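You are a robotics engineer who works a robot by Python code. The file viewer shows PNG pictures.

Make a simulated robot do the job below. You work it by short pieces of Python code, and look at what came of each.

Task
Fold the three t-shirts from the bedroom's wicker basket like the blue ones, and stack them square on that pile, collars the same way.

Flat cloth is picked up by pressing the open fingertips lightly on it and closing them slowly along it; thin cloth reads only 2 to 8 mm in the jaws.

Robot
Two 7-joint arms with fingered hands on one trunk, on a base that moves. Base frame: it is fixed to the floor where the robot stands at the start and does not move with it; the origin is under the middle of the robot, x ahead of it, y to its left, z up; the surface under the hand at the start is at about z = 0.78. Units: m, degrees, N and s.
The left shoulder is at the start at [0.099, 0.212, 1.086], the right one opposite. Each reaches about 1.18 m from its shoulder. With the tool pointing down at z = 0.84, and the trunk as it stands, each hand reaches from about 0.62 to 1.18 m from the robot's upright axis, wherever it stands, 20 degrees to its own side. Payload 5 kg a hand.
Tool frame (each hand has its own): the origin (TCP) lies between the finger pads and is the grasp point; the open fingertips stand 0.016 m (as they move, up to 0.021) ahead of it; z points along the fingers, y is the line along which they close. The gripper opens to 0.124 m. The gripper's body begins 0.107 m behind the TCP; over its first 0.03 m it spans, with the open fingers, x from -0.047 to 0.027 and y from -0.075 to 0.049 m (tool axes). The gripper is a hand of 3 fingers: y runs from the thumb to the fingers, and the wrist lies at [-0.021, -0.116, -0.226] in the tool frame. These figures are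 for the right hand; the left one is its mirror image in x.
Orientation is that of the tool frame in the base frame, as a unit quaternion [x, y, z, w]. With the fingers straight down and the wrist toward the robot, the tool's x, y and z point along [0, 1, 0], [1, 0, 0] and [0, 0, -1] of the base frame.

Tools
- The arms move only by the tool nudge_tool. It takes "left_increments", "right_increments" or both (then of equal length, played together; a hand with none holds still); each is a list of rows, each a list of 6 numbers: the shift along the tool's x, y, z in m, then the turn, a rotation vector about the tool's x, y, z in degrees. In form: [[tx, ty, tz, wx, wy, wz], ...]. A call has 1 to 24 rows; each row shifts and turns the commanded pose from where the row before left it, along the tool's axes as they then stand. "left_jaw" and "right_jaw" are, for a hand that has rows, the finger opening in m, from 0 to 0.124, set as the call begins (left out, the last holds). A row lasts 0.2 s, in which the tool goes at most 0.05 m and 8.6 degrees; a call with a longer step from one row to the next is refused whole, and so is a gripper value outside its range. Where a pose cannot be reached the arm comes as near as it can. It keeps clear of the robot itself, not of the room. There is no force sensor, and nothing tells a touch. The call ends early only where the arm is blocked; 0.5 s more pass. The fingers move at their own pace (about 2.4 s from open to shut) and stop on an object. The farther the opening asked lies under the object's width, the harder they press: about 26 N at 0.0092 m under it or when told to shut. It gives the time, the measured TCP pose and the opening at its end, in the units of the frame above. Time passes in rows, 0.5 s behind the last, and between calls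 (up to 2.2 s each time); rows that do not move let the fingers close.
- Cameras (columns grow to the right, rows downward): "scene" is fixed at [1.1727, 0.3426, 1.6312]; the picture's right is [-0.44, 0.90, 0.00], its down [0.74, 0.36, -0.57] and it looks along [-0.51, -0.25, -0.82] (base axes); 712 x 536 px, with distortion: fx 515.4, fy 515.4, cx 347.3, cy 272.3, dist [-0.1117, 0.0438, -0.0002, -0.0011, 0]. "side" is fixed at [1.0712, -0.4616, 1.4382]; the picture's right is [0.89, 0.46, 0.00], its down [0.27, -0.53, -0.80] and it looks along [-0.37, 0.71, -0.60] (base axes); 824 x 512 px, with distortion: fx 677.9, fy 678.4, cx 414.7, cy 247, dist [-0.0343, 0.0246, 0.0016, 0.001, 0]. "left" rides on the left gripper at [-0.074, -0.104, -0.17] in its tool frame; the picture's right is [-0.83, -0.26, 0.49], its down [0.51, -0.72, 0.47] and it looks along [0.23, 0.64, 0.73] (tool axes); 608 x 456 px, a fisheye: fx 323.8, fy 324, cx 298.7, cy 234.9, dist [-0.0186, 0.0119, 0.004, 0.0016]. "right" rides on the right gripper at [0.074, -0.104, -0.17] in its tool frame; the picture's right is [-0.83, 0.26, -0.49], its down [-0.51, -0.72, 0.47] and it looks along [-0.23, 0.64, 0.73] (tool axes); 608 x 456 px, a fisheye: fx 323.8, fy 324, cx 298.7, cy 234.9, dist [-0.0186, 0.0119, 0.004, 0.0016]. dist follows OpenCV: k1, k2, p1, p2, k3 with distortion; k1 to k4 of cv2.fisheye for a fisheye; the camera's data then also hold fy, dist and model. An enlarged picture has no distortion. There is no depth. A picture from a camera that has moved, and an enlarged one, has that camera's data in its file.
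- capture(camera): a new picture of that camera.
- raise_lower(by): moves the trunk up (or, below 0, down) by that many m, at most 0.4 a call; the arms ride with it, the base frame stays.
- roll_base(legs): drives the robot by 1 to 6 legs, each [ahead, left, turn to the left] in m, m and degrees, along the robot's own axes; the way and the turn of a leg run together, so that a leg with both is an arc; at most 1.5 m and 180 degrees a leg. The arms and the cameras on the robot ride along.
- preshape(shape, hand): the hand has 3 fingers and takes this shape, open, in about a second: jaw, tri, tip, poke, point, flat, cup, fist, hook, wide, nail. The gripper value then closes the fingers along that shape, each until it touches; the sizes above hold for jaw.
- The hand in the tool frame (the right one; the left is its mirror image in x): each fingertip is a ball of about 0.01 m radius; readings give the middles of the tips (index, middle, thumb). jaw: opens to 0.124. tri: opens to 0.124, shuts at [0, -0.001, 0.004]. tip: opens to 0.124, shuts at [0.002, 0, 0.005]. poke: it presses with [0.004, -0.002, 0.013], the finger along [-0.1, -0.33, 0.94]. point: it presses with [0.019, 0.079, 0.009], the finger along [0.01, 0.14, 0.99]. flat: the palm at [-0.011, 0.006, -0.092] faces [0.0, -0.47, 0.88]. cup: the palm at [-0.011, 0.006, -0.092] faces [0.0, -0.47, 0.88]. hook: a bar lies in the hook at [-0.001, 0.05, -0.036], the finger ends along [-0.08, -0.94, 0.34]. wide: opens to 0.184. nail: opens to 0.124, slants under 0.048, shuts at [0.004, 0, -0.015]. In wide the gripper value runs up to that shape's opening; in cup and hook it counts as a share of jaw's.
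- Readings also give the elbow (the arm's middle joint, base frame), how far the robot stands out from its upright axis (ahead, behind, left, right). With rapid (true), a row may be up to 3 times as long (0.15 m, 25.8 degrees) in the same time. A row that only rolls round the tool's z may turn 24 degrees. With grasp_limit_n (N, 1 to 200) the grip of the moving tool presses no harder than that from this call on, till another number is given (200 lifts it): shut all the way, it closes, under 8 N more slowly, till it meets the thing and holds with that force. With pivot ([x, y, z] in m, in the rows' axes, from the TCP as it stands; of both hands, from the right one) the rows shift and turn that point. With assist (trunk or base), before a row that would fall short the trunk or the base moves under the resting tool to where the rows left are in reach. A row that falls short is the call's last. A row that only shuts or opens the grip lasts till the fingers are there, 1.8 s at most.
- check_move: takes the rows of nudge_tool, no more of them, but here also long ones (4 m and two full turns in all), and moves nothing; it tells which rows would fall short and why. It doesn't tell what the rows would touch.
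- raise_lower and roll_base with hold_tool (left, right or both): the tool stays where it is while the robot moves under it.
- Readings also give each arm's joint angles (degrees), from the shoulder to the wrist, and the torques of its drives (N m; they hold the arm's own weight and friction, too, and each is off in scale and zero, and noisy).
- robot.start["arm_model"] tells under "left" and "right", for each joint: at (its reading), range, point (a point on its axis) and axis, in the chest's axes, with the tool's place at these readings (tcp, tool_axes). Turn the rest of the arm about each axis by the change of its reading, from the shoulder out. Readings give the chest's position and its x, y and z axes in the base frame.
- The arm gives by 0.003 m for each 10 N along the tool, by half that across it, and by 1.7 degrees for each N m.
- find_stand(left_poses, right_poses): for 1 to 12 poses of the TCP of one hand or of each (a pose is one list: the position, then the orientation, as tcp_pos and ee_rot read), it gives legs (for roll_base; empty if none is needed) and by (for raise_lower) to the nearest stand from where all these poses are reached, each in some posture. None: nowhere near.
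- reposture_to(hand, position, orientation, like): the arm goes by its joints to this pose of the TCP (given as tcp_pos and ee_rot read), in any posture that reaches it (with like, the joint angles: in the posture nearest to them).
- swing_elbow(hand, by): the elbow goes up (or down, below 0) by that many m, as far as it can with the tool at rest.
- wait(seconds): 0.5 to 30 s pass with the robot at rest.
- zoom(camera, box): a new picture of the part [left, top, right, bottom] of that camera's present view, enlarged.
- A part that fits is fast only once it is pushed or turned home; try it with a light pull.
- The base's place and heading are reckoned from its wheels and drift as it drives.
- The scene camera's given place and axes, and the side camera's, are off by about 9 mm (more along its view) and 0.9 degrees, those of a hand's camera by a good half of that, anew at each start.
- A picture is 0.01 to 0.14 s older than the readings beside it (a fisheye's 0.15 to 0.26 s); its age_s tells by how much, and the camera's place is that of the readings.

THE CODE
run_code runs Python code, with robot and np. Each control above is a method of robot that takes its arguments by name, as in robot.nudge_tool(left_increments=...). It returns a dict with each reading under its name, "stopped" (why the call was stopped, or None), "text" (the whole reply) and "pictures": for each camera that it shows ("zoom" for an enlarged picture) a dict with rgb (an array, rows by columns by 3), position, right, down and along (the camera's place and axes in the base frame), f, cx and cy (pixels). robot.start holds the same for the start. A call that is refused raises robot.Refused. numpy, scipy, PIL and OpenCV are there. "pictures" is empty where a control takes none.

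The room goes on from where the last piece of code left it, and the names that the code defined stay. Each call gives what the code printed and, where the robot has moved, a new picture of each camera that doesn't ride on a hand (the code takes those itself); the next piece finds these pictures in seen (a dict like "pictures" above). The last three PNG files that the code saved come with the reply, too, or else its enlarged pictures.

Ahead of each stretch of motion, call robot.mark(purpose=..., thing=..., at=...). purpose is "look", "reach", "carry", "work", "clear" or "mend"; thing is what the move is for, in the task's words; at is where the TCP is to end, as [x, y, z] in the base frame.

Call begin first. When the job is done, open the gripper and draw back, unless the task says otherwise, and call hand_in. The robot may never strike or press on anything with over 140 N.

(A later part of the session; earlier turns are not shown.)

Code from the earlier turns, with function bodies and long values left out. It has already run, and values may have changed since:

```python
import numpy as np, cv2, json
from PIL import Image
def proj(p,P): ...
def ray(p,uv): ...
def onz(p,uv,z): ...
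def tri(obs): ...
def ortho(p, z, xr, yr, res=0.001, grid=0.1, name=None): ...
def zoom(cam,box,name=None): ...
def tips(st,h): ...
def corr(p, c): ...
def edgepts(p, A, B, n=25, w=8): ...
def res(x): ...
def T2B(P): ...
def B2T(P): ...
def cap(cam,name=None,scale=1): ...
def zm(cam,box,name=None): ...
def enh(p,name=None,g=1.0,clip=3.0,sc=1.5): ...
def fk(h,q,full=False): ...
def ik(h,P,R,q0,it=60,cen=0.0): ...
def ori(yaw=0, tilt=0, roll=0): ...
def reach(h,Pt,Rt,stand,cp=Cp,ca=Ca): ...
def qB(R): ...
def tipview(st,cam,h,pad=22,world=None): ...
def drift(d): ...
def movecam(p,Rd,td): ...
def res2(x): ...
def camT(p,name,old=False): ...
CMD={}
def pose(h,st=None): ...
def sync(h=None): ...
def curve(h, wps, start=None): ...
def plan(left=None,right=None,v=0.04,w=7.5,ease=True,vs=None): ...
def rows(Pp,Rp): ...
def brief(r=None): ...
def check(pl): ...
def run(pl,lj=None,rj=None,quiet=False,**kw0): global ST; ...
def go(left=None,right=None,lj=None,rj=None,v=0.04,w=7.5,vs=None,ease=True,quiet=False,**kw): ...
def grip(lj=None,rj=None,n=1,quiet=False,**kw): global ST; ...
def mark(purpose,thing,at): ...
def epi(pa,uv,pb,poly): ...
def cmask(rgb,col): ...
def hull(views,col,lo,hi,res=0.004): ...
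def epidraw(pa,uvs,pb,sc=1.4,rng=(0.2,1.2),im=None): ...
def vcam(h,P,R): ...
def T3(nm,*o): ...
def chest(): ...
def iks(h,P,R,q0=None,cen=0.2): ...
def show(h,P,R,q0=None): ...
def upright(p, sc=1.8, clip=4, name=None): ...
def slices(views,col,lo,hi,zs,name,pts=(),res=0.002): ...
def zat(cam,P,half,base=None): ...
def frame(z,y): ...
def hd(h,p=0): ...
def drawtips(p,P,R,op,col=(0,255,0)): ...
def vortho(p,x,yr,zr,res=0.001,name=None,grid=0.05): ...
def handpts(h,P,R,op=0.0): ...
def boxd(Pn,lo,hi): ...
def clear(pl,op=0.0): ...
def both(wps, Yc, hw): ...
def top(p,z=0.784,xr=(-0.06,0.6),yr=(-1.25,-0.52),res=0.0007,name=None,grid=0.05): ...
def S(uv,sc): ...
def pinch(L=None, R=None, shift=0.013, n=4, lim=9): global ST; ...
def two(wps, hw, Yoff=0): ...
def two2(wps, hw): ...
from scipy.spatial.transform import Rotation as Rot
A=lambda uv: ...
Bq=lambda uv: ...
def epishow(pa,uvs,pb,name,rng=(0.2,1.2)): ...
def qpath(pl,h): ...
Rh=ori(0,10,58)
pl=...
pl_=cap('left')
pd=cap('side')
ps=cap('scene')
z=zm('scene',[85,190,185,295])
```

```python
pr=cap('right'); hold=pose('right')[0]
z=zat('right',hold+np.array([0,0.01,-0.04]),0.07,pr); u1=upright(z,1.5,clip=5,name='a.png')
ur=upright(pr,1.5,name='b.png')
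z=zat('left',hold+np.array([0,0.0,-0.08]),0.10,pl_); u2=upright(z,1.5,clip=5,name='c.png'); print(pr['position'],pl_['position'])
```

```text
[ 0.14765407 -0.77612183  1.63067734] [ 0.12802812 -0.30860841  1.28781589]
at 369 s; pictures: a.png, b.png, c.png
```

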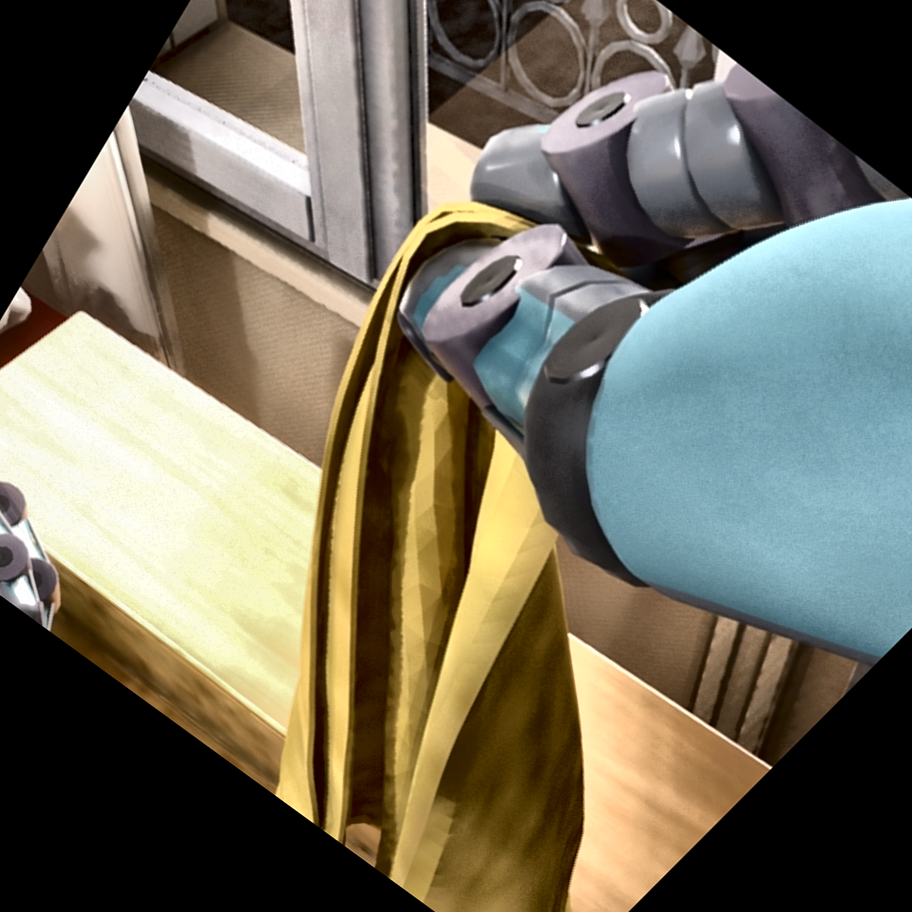

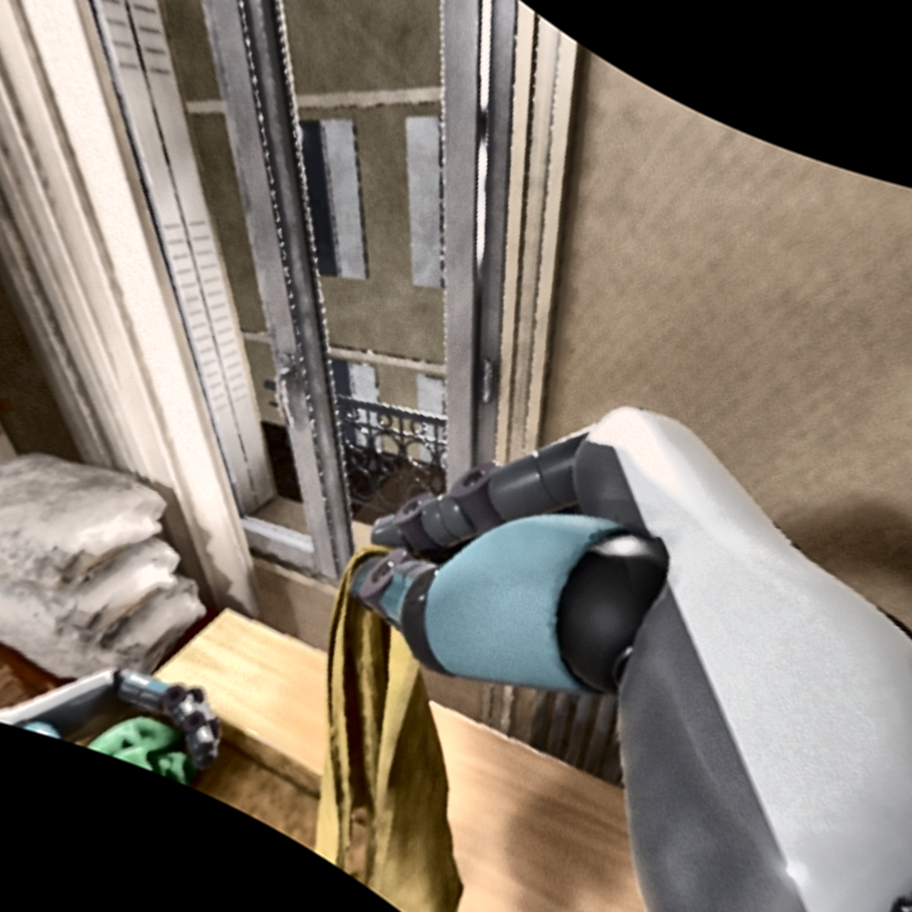

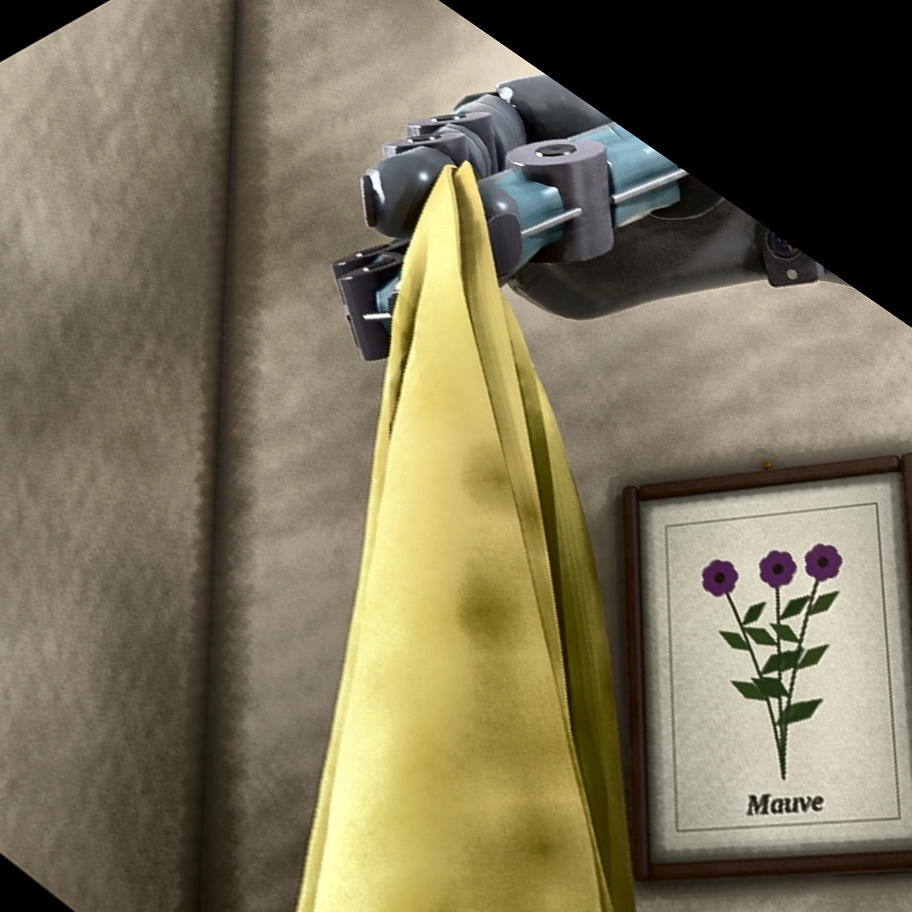

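```python
za=zat('left',(0.22,-0.67,1.15),0.07,pl_); u3=upright(za,1.4,clip=5,name='a.png')
zb=zat('scene',(0.22,-0.67,1.15),0.08,ps); u4=upright(zb,1.3,clip=5,name='b.png')
zc=zat('side',(0.21,-0.67,1.15),0.06,pd); u5=upright(zc,1.2,clip=5,name='c.png')
```

```text
at 369 s; pictures: a.png, b.png, c.png
```

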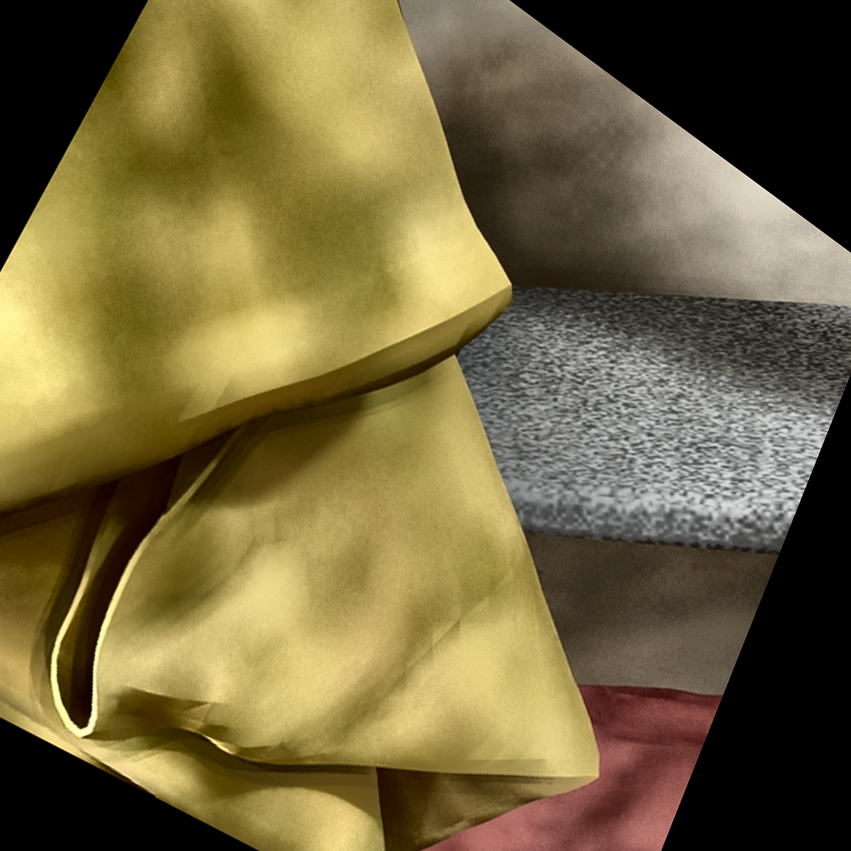

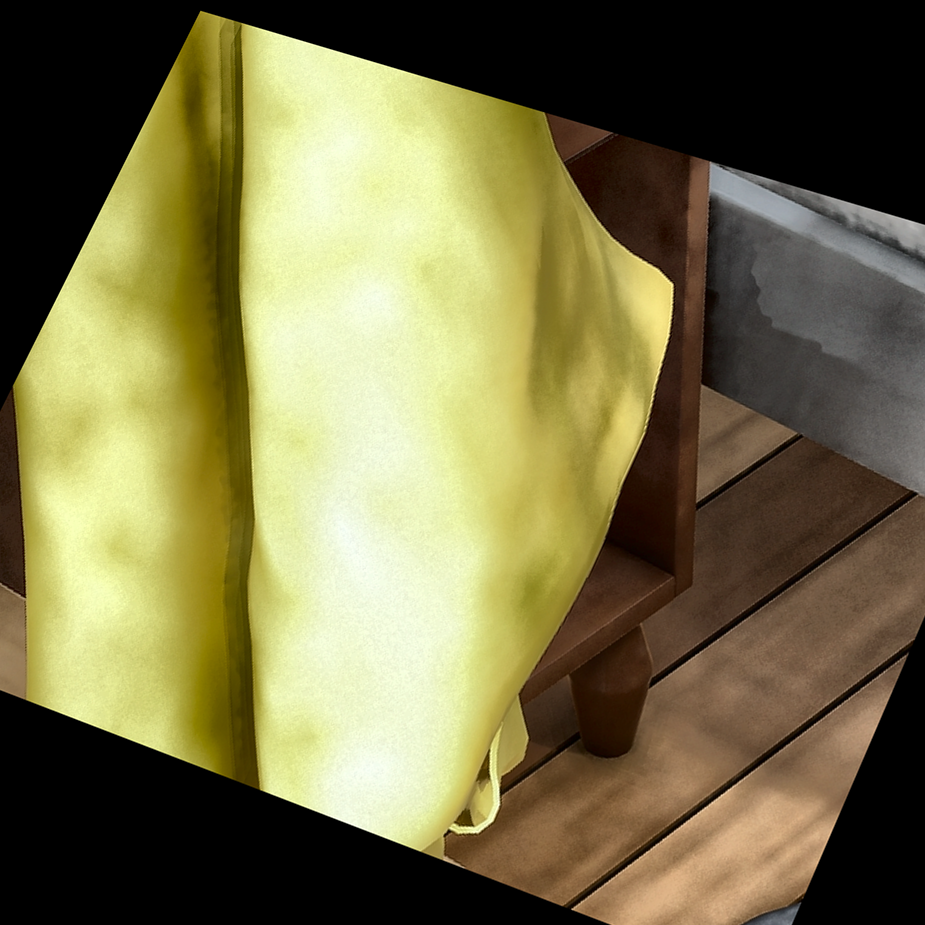

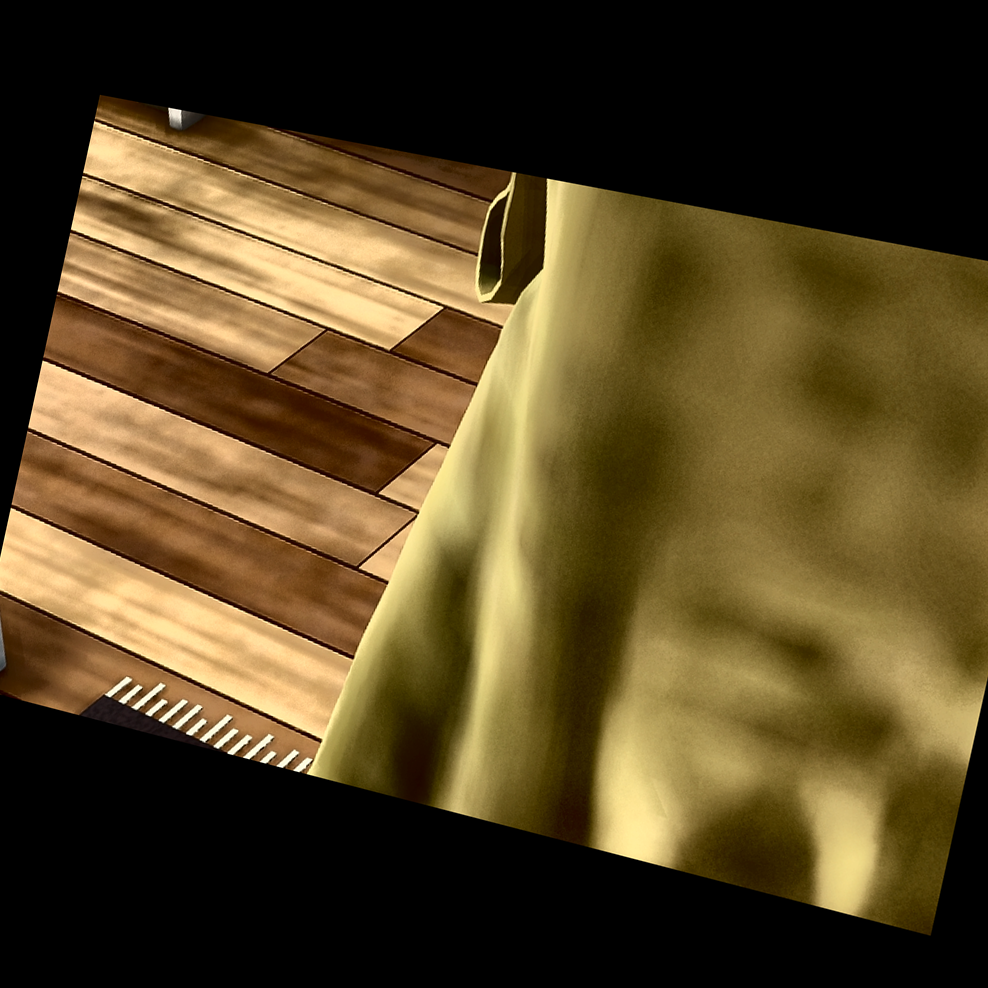

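```python
Ac=T3('A',(u3,(511,290)),(u4,(672,283)),(u5,(485,298)))
seam=[(672,290),(650,420),(610,535),(560,630),(500,730),(440,845)]
for uv in [(420,345),(330,385),(240,420),(100,478)]: print('seam',epi(u3,uv,u4,seam))
hemp=[(672,283),(615,240),(570,175),(545,112)]
for uv in [(465,205),(440,110)]: print('hem',epi(u3,uv,u4,hemp))
# bundle silhouettes
def onplane(p,uv,P0,n):
    d=ray(p,uv)[0]; return p['position']+d*((np.array(P0)-p['position'])@n)/(d@n)
for uv in [(385,400),(545,400),(372,480),(572,480),(362,540),(588,540)]: print('L',uv,onplane(u2,uv,hold,np.array([0,1.,0])).round(3))
for uv in [(330,430),(510,450),(315,550),(555,540),(305,680),(575,680)]: print('R',uv,onplane(u1,uv,hold-np.array([0.01,0,0]),np.array([1.,0,0])).round(3))
```

```text
A [ 0.189 -0.651  1.184] [0.0028, 0.0062, 0.0083] d=0.317
seam (array([ 0.2009819 , -0.63800158,  1.17969597]), [0.0, 0.0])
seam (array([ 0.21422913, -0.6302815 ,  1.17445042]), [0.0001, 0.0001])
seam (array([ 0.22782255, -0.62421378,  1.16942219]), [0.0, 0.0])
seam (array([ 0.24979879, -0.61753572,  1.16008222]), [0.0, 0.0])
hem (array([ 0.19631347, -0.65158995,  1.20015586]), [0.0, 0.0])
hem (array([ 0.20218199, -0.6591152 ,  1.21432041]), [0.0, 0.0])
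L (385, 400) [ 0.29  -0.689  1.445]
L (545, 400) [ 0.253 -0.689  1.44 ]
L (372, 480) [ 0.293 -0.689  1.427]
L (572, 480) [ 0.247 -0.689  1.421]
L (362, 540) [ 0.295 -0.689  1.413]
L (588, 540) [ 0.244 -0.689  1.408]
R (330, 430) [ 0.267 -0.65   1.426]
R (510, 450) [ 0.267 -0.692  1.452]
R (315, 550) [ 0.267 -0.641  1.378]
R (555, 540) [ 0.267 -0.702  1.435]
R (305, 680) [ 0.267 -0.631  1.31 ]
R (575, 680) [ 0.267 -0.71   1.396]
at 369 s; pictures: none, as the robot has not moved
```

```python
mark('reach','yellow t-shirt: hand over',(0.268,-0.682,1.415))
oT=ori(0,0,-78)
pl=plan(left=[((0.255,-0.52,1.33),oT),((0.266,-0.61,1.42),oT),((0.268,-0.682,1.413),oT)],vs=[0.045,0.04,0.028])
pl2=dict(pl); pl2['right']=(np.repeat(CMD['right'][0][None],len(pl['left'][0]),0),Rot.concatenate([CMD['right'][1]]*len(pl['left'][0])))
clear(pl2,0.07); check(pl)
```

```text
left clear: basket 0.289@0 table 0.366 pile 0.617 arm 0.273 ikerr 0.000 end q [117  52 -56 104  95 -41  84]
right clear: basket 0.606@0 table 0.682 pile 0.702 arm 0.537 ikerr 0.000 end q [146  37 -78  96  82 -52  98]
hand-hand 0.034@11
check: every row is in reach
left fingertips at the last pose, as now bent (base frame): [[0.875, -0.182, 1.42], [0.875, -0.176, 1.396], [0.806, -0.195, 1.412]]
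at 369 s; pictures: scene, side
```

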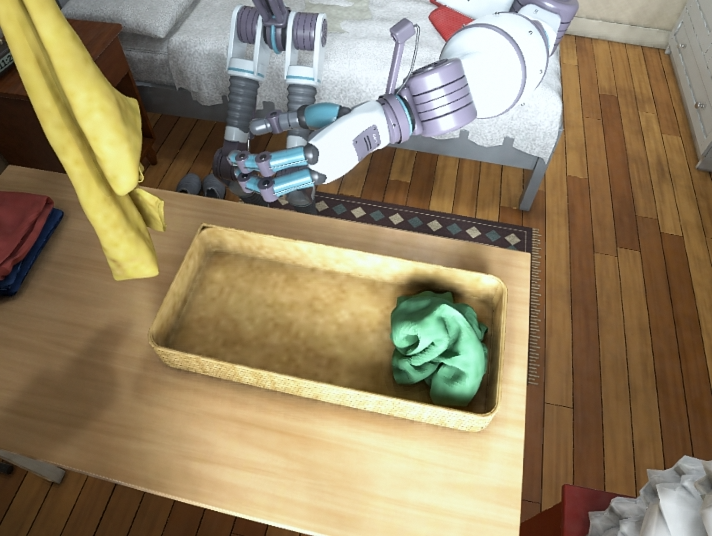

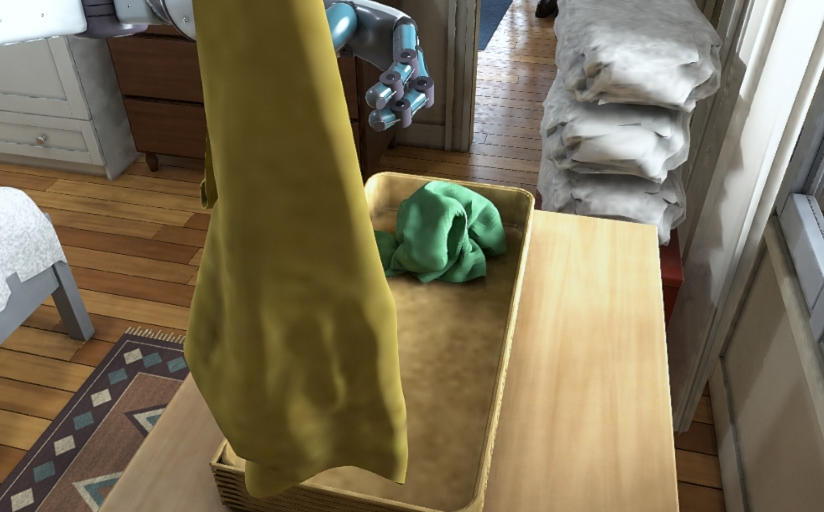

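```python
run(pl,lj=0.07,quiet=True)
grip(lj=0.0,n=7,grasp_limit_n=12)
pr=cap('right'); pl_=cap('left')
z=zat('right',(0.268,-0.68,1.43),0.07,pr); u1=upright(z,1.3,clip=5,name='a.png')
z=zat('left',(0.268,-0.68,1.43),0.08,pl_); u2=upright(z,1.3,clip=5,name='b.png')
```

```text
t=374.7 stop=None
 left p=[ 0.2679 -0.6812  1.4125] err=[-0.1  0.8 -0.5] 0.3deg open=0.0000 q=[118  53 -57 104  96 -40  83] el=[-0.11 -0.18  1.21]
 right p=[ 0.277  -0.689   1.4856] err=[-3.   1.   0.6] 0.4deg open=0.0000 q=[146  38 -78  96  82 -53  99] el=[-0.06 -1.22  1.38]
at 376 s; pictures: scene, side, a.png, b.png
```

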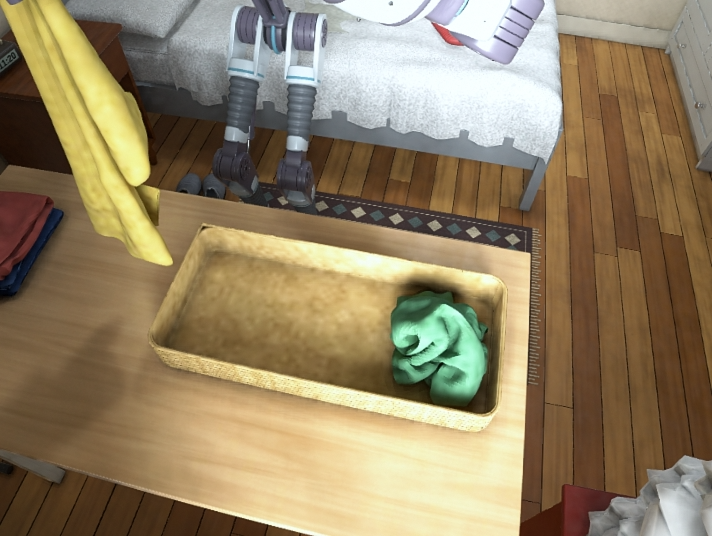

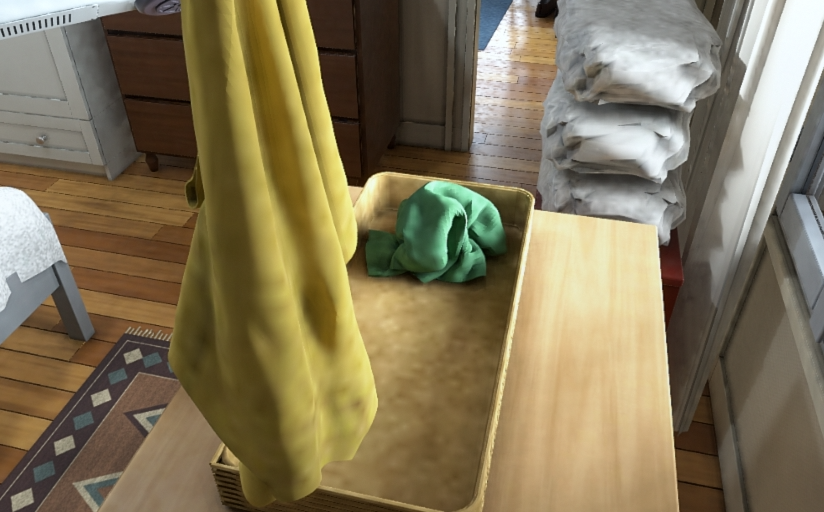

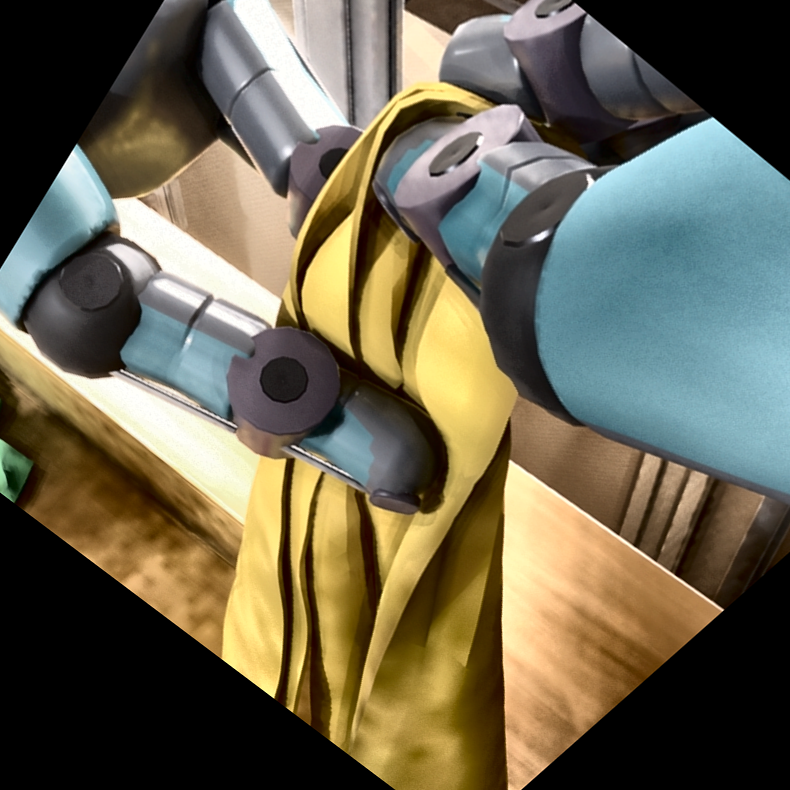

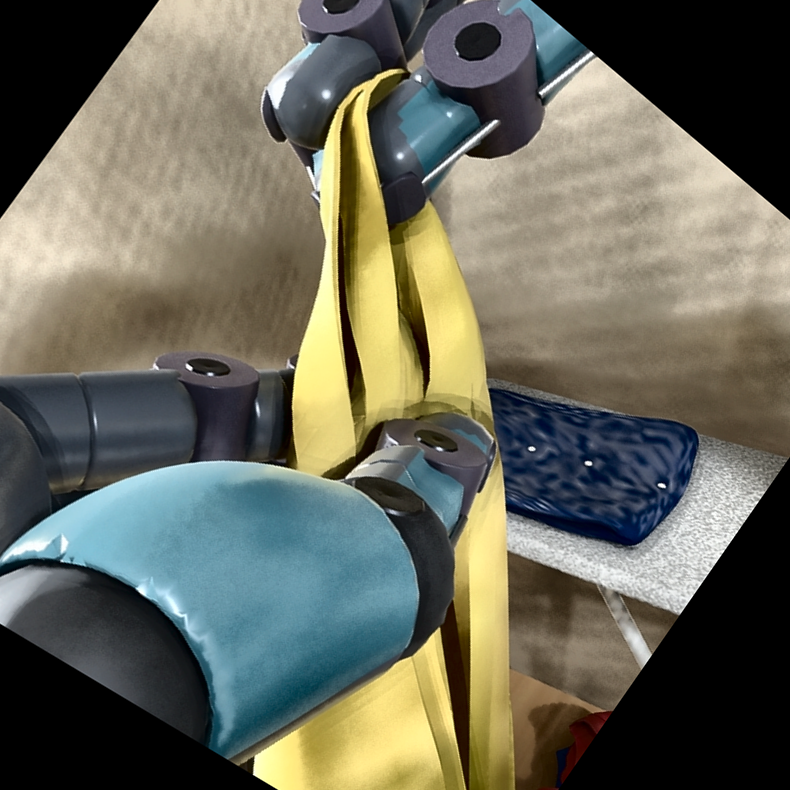

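```python
mark('reach','yellow t-shirt: other hem corner',(0.28,-0.665,1.205))
grip(rj=0.03,n=2,quiet=True)
Rp=frame(hd(70,25),hd(-20))
pl=plan(left=[((0.27,-0.678,1.412),ori(1,0,-78)),((0.31,-0.665,1.42),ori(14,0,-77)),((0.345,-0.66,1.428),ori(26,0,-76)),((0.355,-0.66,1.43),ori(30,0,-76))],
        right=[((0.272,-0.73,1.51),ori(0,10,60)),((0.215,-0.82,1.40),ori(-6,8,78)),((0.21,-0.81,1.22),frame(hd(75,10),hd(-15))),((0.245,-0.75,1.16),Rp)],v=0.045)
print(len(pl['right'][0])); clear(pl,0.03); check(pl); qpath(pl,'right')
```

```text
15
left clear: basket 0.521@2 table 0.599 pile 0.645 arm 0.349 ikerr 0.000 end q [125  48 -64 105  53 -54 124]
right clear: basket 0.248@14 table 0.205 pile 0.192 arm 0.107 ikerr 0.000 end q [ 61  34 -38 121 -25 -24 172]
hand-hand 0.031@0
check: every row is in reach
left fingertips at the last pose, as now bent (base frame): [[0.93, -0.143, 1.437], [0.924, -0.14, 1.412], [0.914, -0.154, 1.428]]
right fingertips at the last pose, as now bent (base frame): [[0.858, -0.259, 1.171], [0.859, -0.248, 1.149], [0.807, -0.25, 1.163]]
[[ 146   38  -78   96   82  -53   98   -6 -122  138    0]
 [ 144   47  -76  102   84  -49  100  -10 -128  135    0]
 [ 133   62  -76  121   65  -36  123  -17 -136  127    0]
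 [ 105   64  -66  128   22  -27  157  -18 -137  115    0]
 [  68   47  -43  126  -14  -26  171  -19 -129   95    0]]
at 378 s; pictures: scene, side
```

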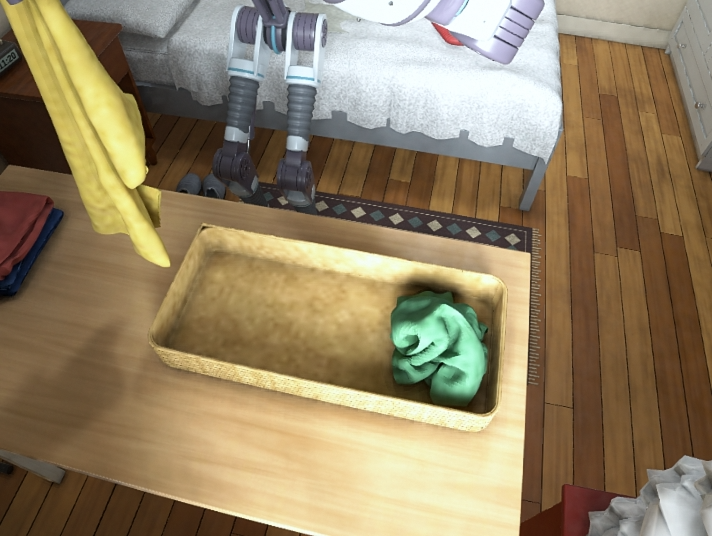

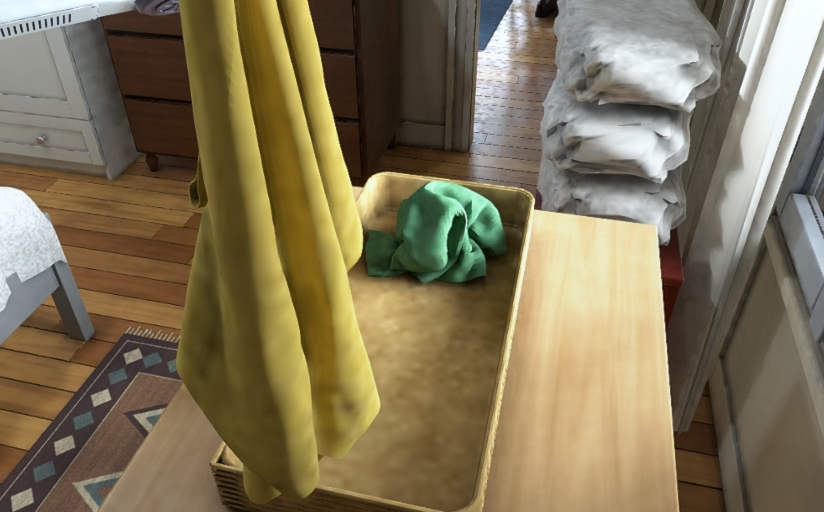

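```python
run(pl)
pr=cap('right'); ur=upright(pr,1.7,name='a.png'); pd=cap('side'); ps=cap('scene'); pl_=cap('left')
z=zat('right',(0.29,-0.67,1.2),0.07,pr); u1=upright(z,1.4,clip=5,name='b.png')
z=zat('side',(0.29,-0.67,1.2),0.07,pd); u2=upright(z,1.3,clip=5,name='c.png')
```

```text
t=382.0 stop=None
 left p=[ 0.3534 -0.6582  1.4301] err=[-1.6  1.8  0.1] 0.3deg open=0.0000 q=[124  48 -63 105  53 -54 124] el=[-0.08 -0.2   1.25]
 right p=[ 0.2423 -0.7508  1.1592] err=[-2.7 -0.8 -0.8] 0.4deg open=0.0305 q=[ 60  33 -37 121 -24 -23 170] el=[-0.19 -1.2   0.86]
at 382 s; pictures: scene, side, a.png, b.png, c.png
```

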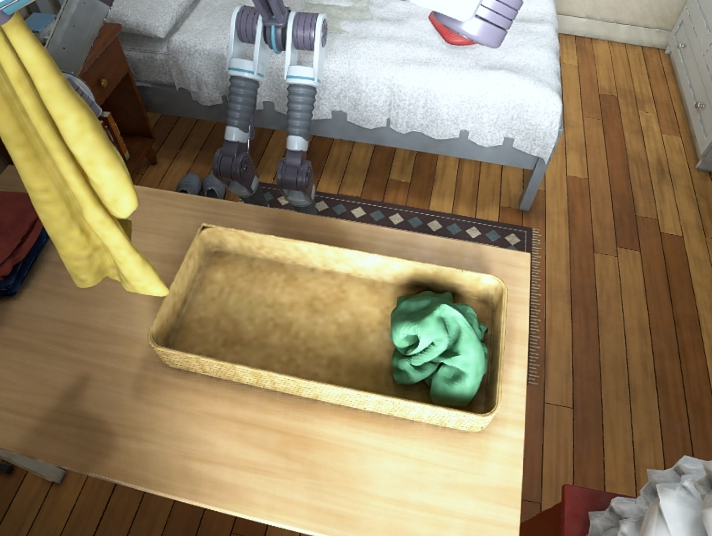

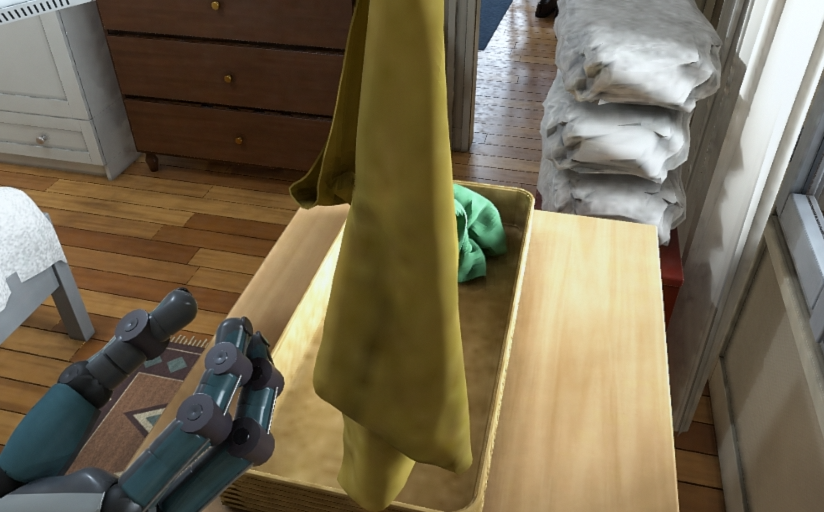

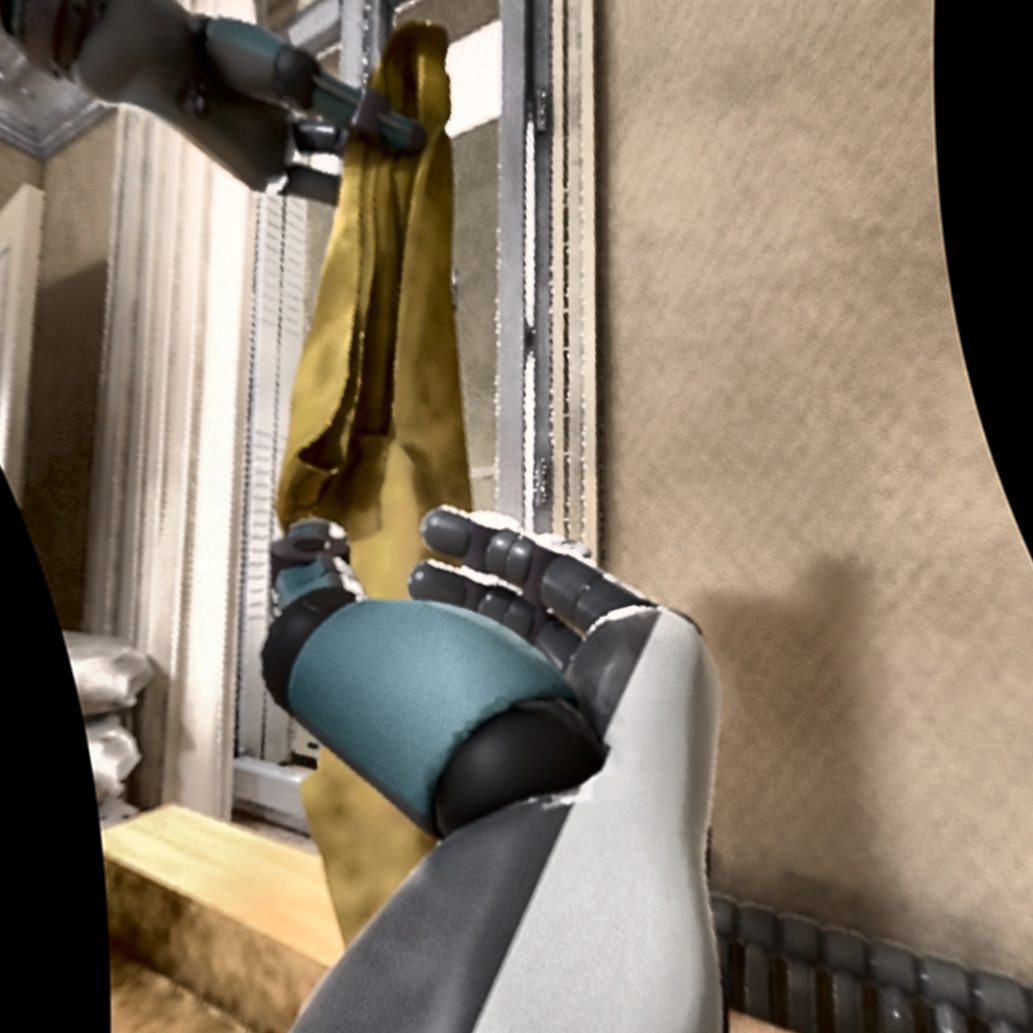

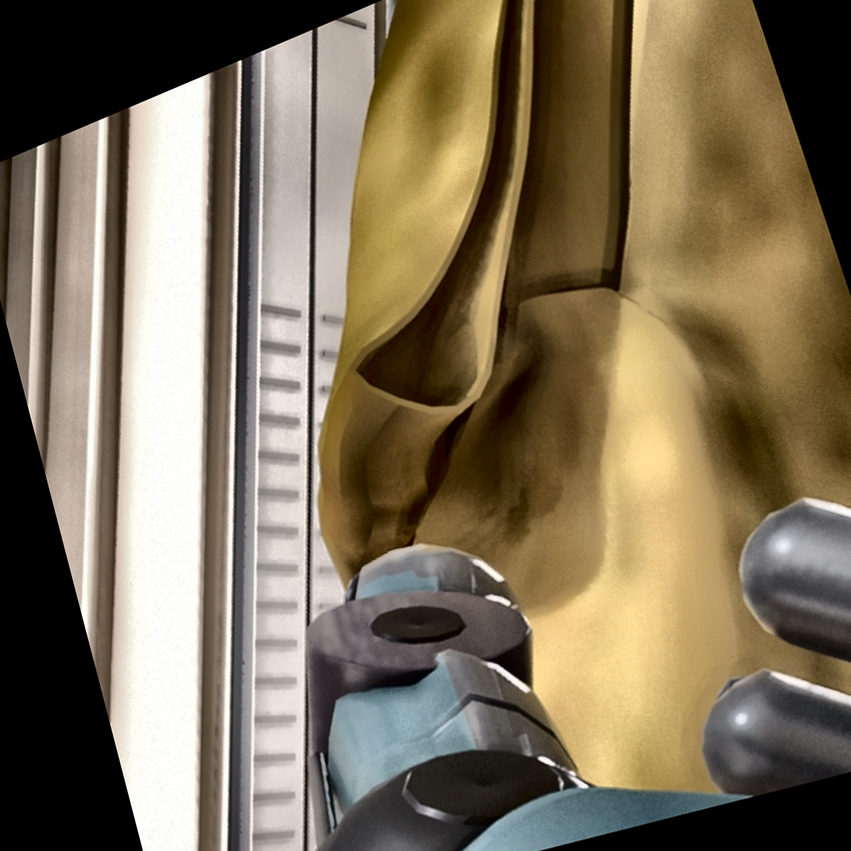

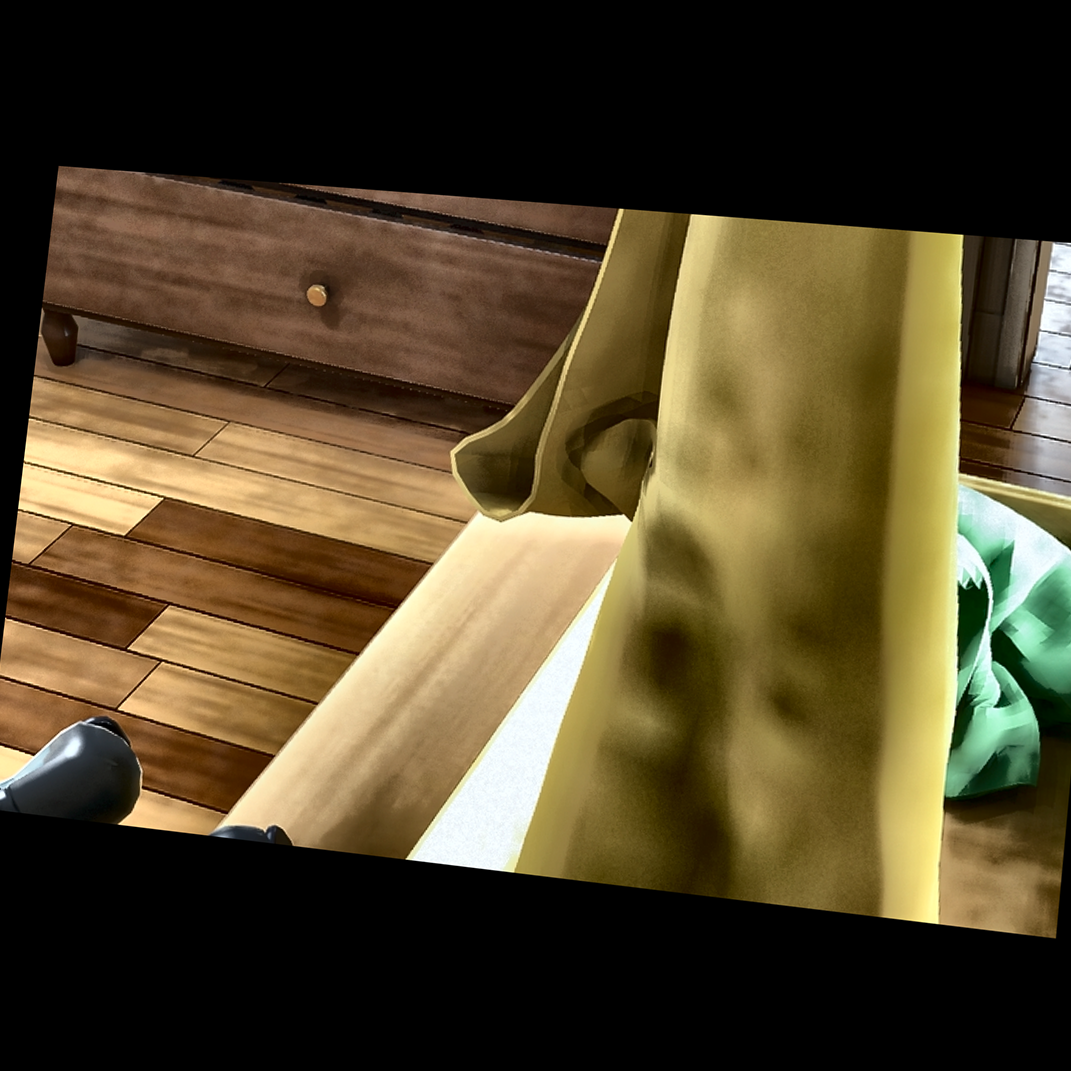

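```python
brief()
```

```text
t=382.0 stop=None
 left p=[ 0.3534 -0.6582  1.4301] err=[-1.6  1.8  0.1] 0.3deg open=0.0000 q=[124  48 -63 105  53 -54 124] el=[-0.08 -0.2   1.25]
 right p=[ 0.2423 -0.7508  1.1592] err=[-2.7 -0.8 -0.8] 0.4deg open=0.0305 q=[ 60  33 -37 121 -24 -23 170] el=[-0.19 -1.2   0.86]
at 382 s; pictures: none, as the robot has not moved
```

```python
print(tri([(u1,(430,410)),(u2,(500,520))]))
Image.fromarray(u1['rgb']).save('a.png'); Image.fromarray(u2['rgb']).save('b.png')
pr=cap('right'); enh(pr,'c.png',sc=1.8)
```

```text
(array([ 0.2804903 , -0.66913119,  1.20280692]), [0.0011, 0.0011])
at 382 s; pictures: a.png, b.png, c.png
```

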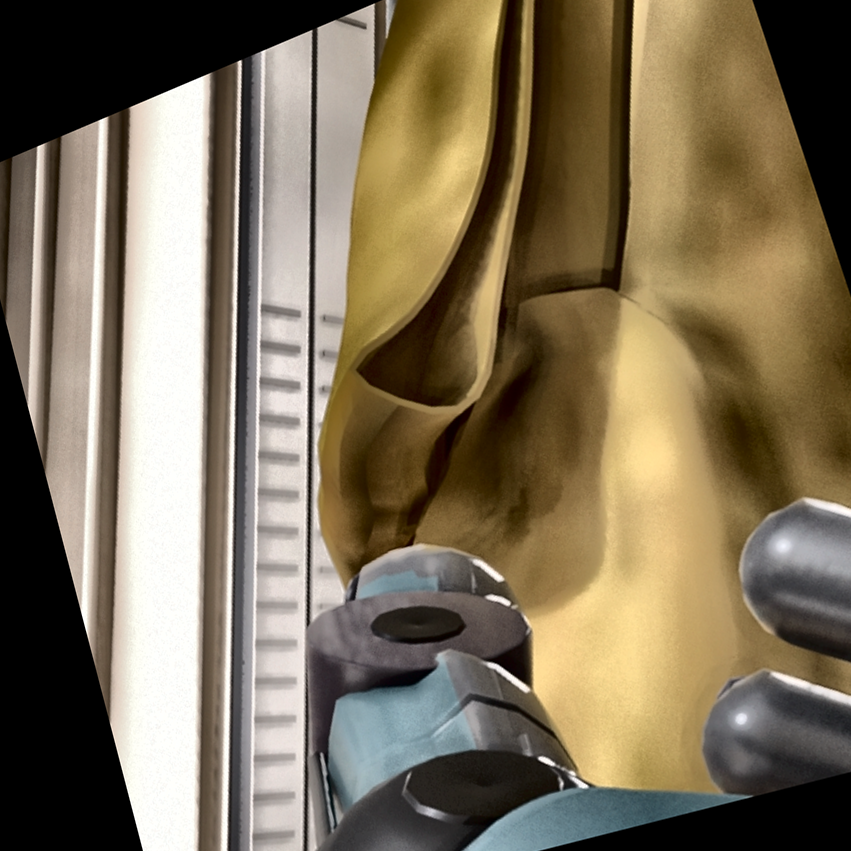

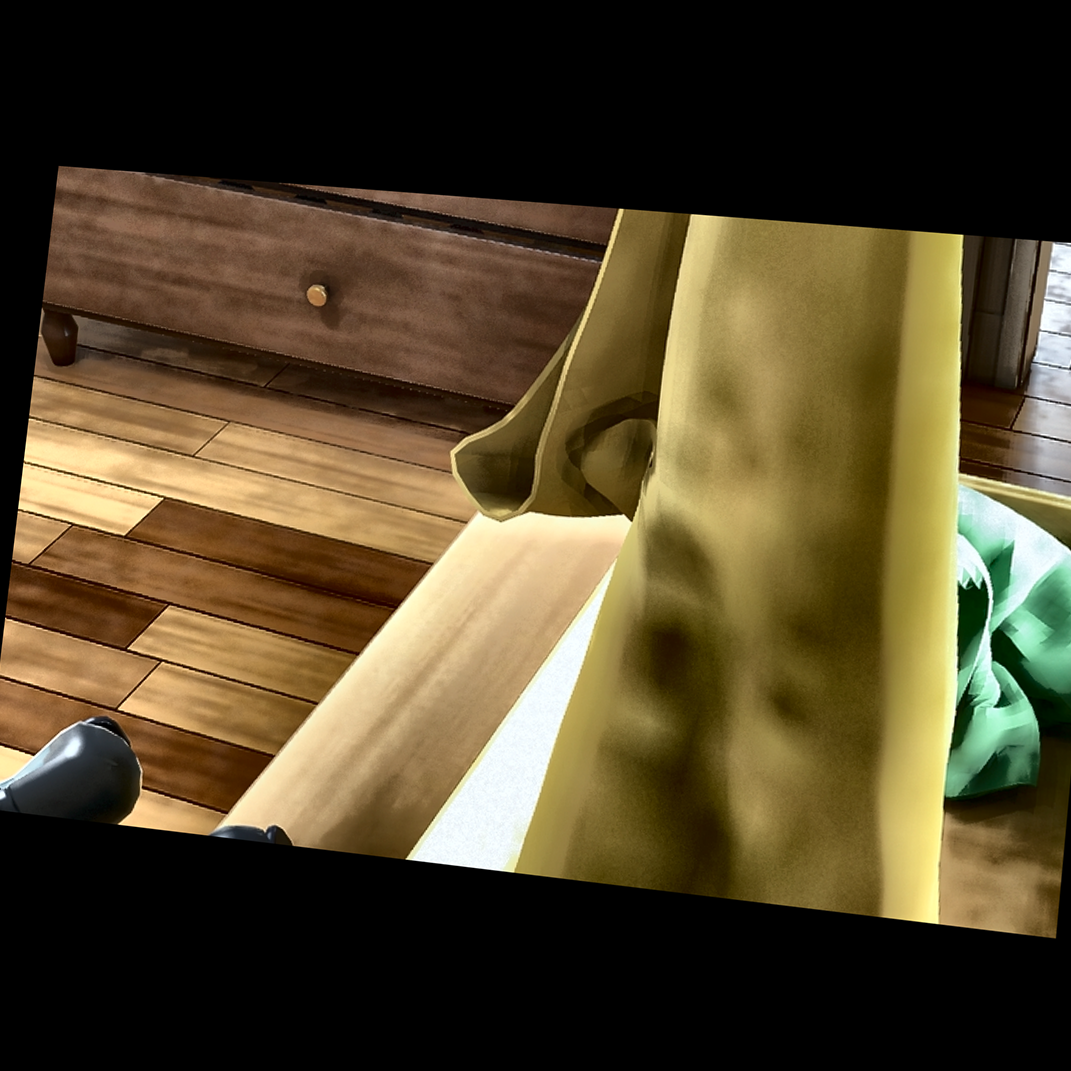

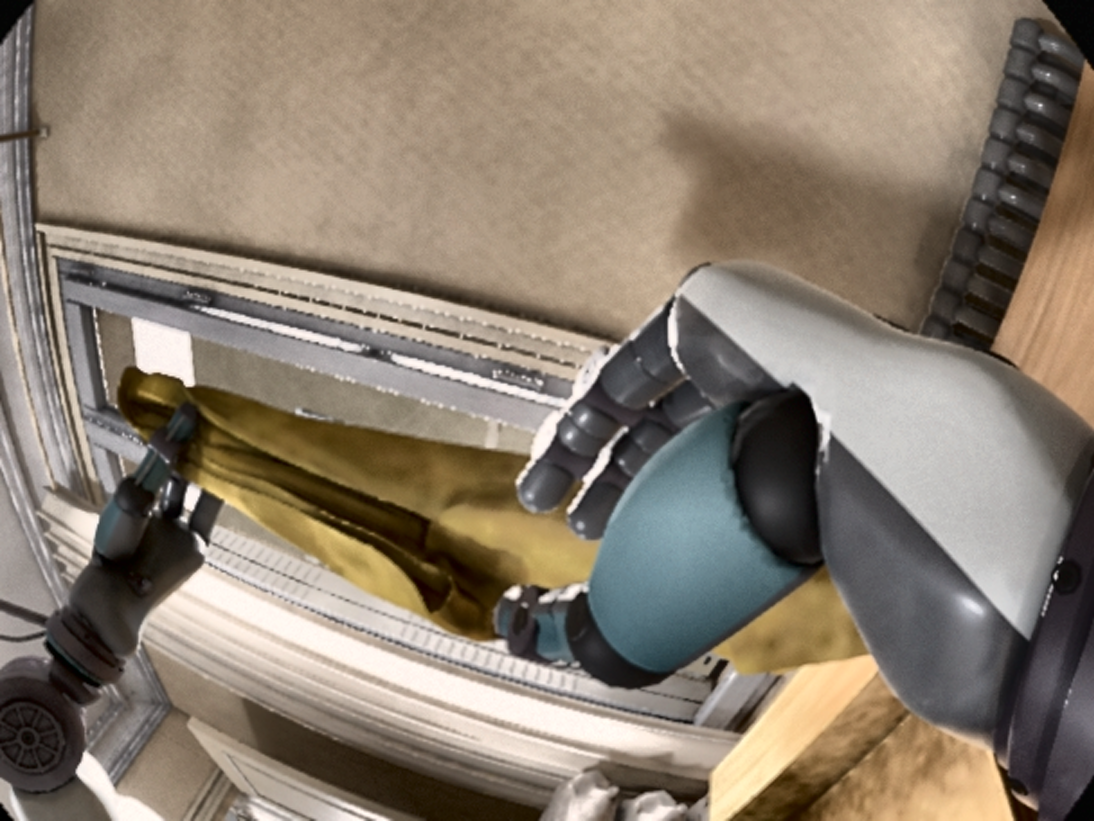

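```python
for uv in [(358,372),(395,398),(430,410),(462,407),(480,392)]:
    print(uv, epi(u1,uv,u2,[(560,352),(510,405),(470,435),(453,452),(458,478),(480,512),(500,520),(522,512),(532,495),(537,460),(560,370)]))
print('left branch')
for uv in [(425,300),(470,220)]:
    print(uv, epi(u1,uv,u2,[(590,300),(560,352),(510,405),(470,435),(453,452)]))
print('right branch')
for uv in [(497,330),(510,250),(520,180)]:
    print(uv, epi(u1,uv,u2,[(532,495),(537,460),(560,370),(600,270),(620,210)]))
epishow(u1,[(358,372),(430,410),(480,392),(425,300),(497,330),(400,480)],u2,'a.png',(0.15,0.5))
ps=cap('scene'); zs=zat('scene',(0.28,-0.66,1.22),0.12); enh(zs,'b.png',sc=1.2)
print(pose('right')[0], CMD['right'][1].as_matrix().round(2))
```

```text
(358, 372) (array([ 0.28185555, -0.64622475,  1.21357928]), [0.0, 0.0])
(395, 398) (array([ 0.28320593, -0.65536018,  1.20771499]), [0.0, 0.0])
(430, 410) (array([ 0.28530899, -0.66260529,  1.20493037]), [0.0, 0.0])
(462, 407) (array([ 0.28631065, -0.66976018,  1.20502332]), [0.0003, 0.0003])
(480, 392) (array([ 0.28771447, -0.67301279,  1.20742694]), [0.0003, 0.0003])
left branch
(425, 300) (array([ 0.27539512, -0.67251784,  1.2221622 ]), [0.0, 0.0])
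(470, 220) (array([ 0.29124536, -0.66700475,  1.24028169]), [0.0, 0.0])
right branch
(497, 330) (array([ 0.29107284, -0.67417125,  1.21865398]), [0.0, 0.0])
(510, 250) (array([ 0.2941902, -0.6744696,  1.2337141]), [0.0, 0.0])
(520, 180) (array([ 0.29765631, -0.6736218 ,  1.24765429]), [0.0, 0.0])
[ 0.24228436 -0.75080601  1.1592    ] [[-0.14  0.94  0.31]
 [-0.4  -0.34  0.85]
 [ 0.91  0.    0.42]]
at 382 s; pictures: a.png, b.png
```

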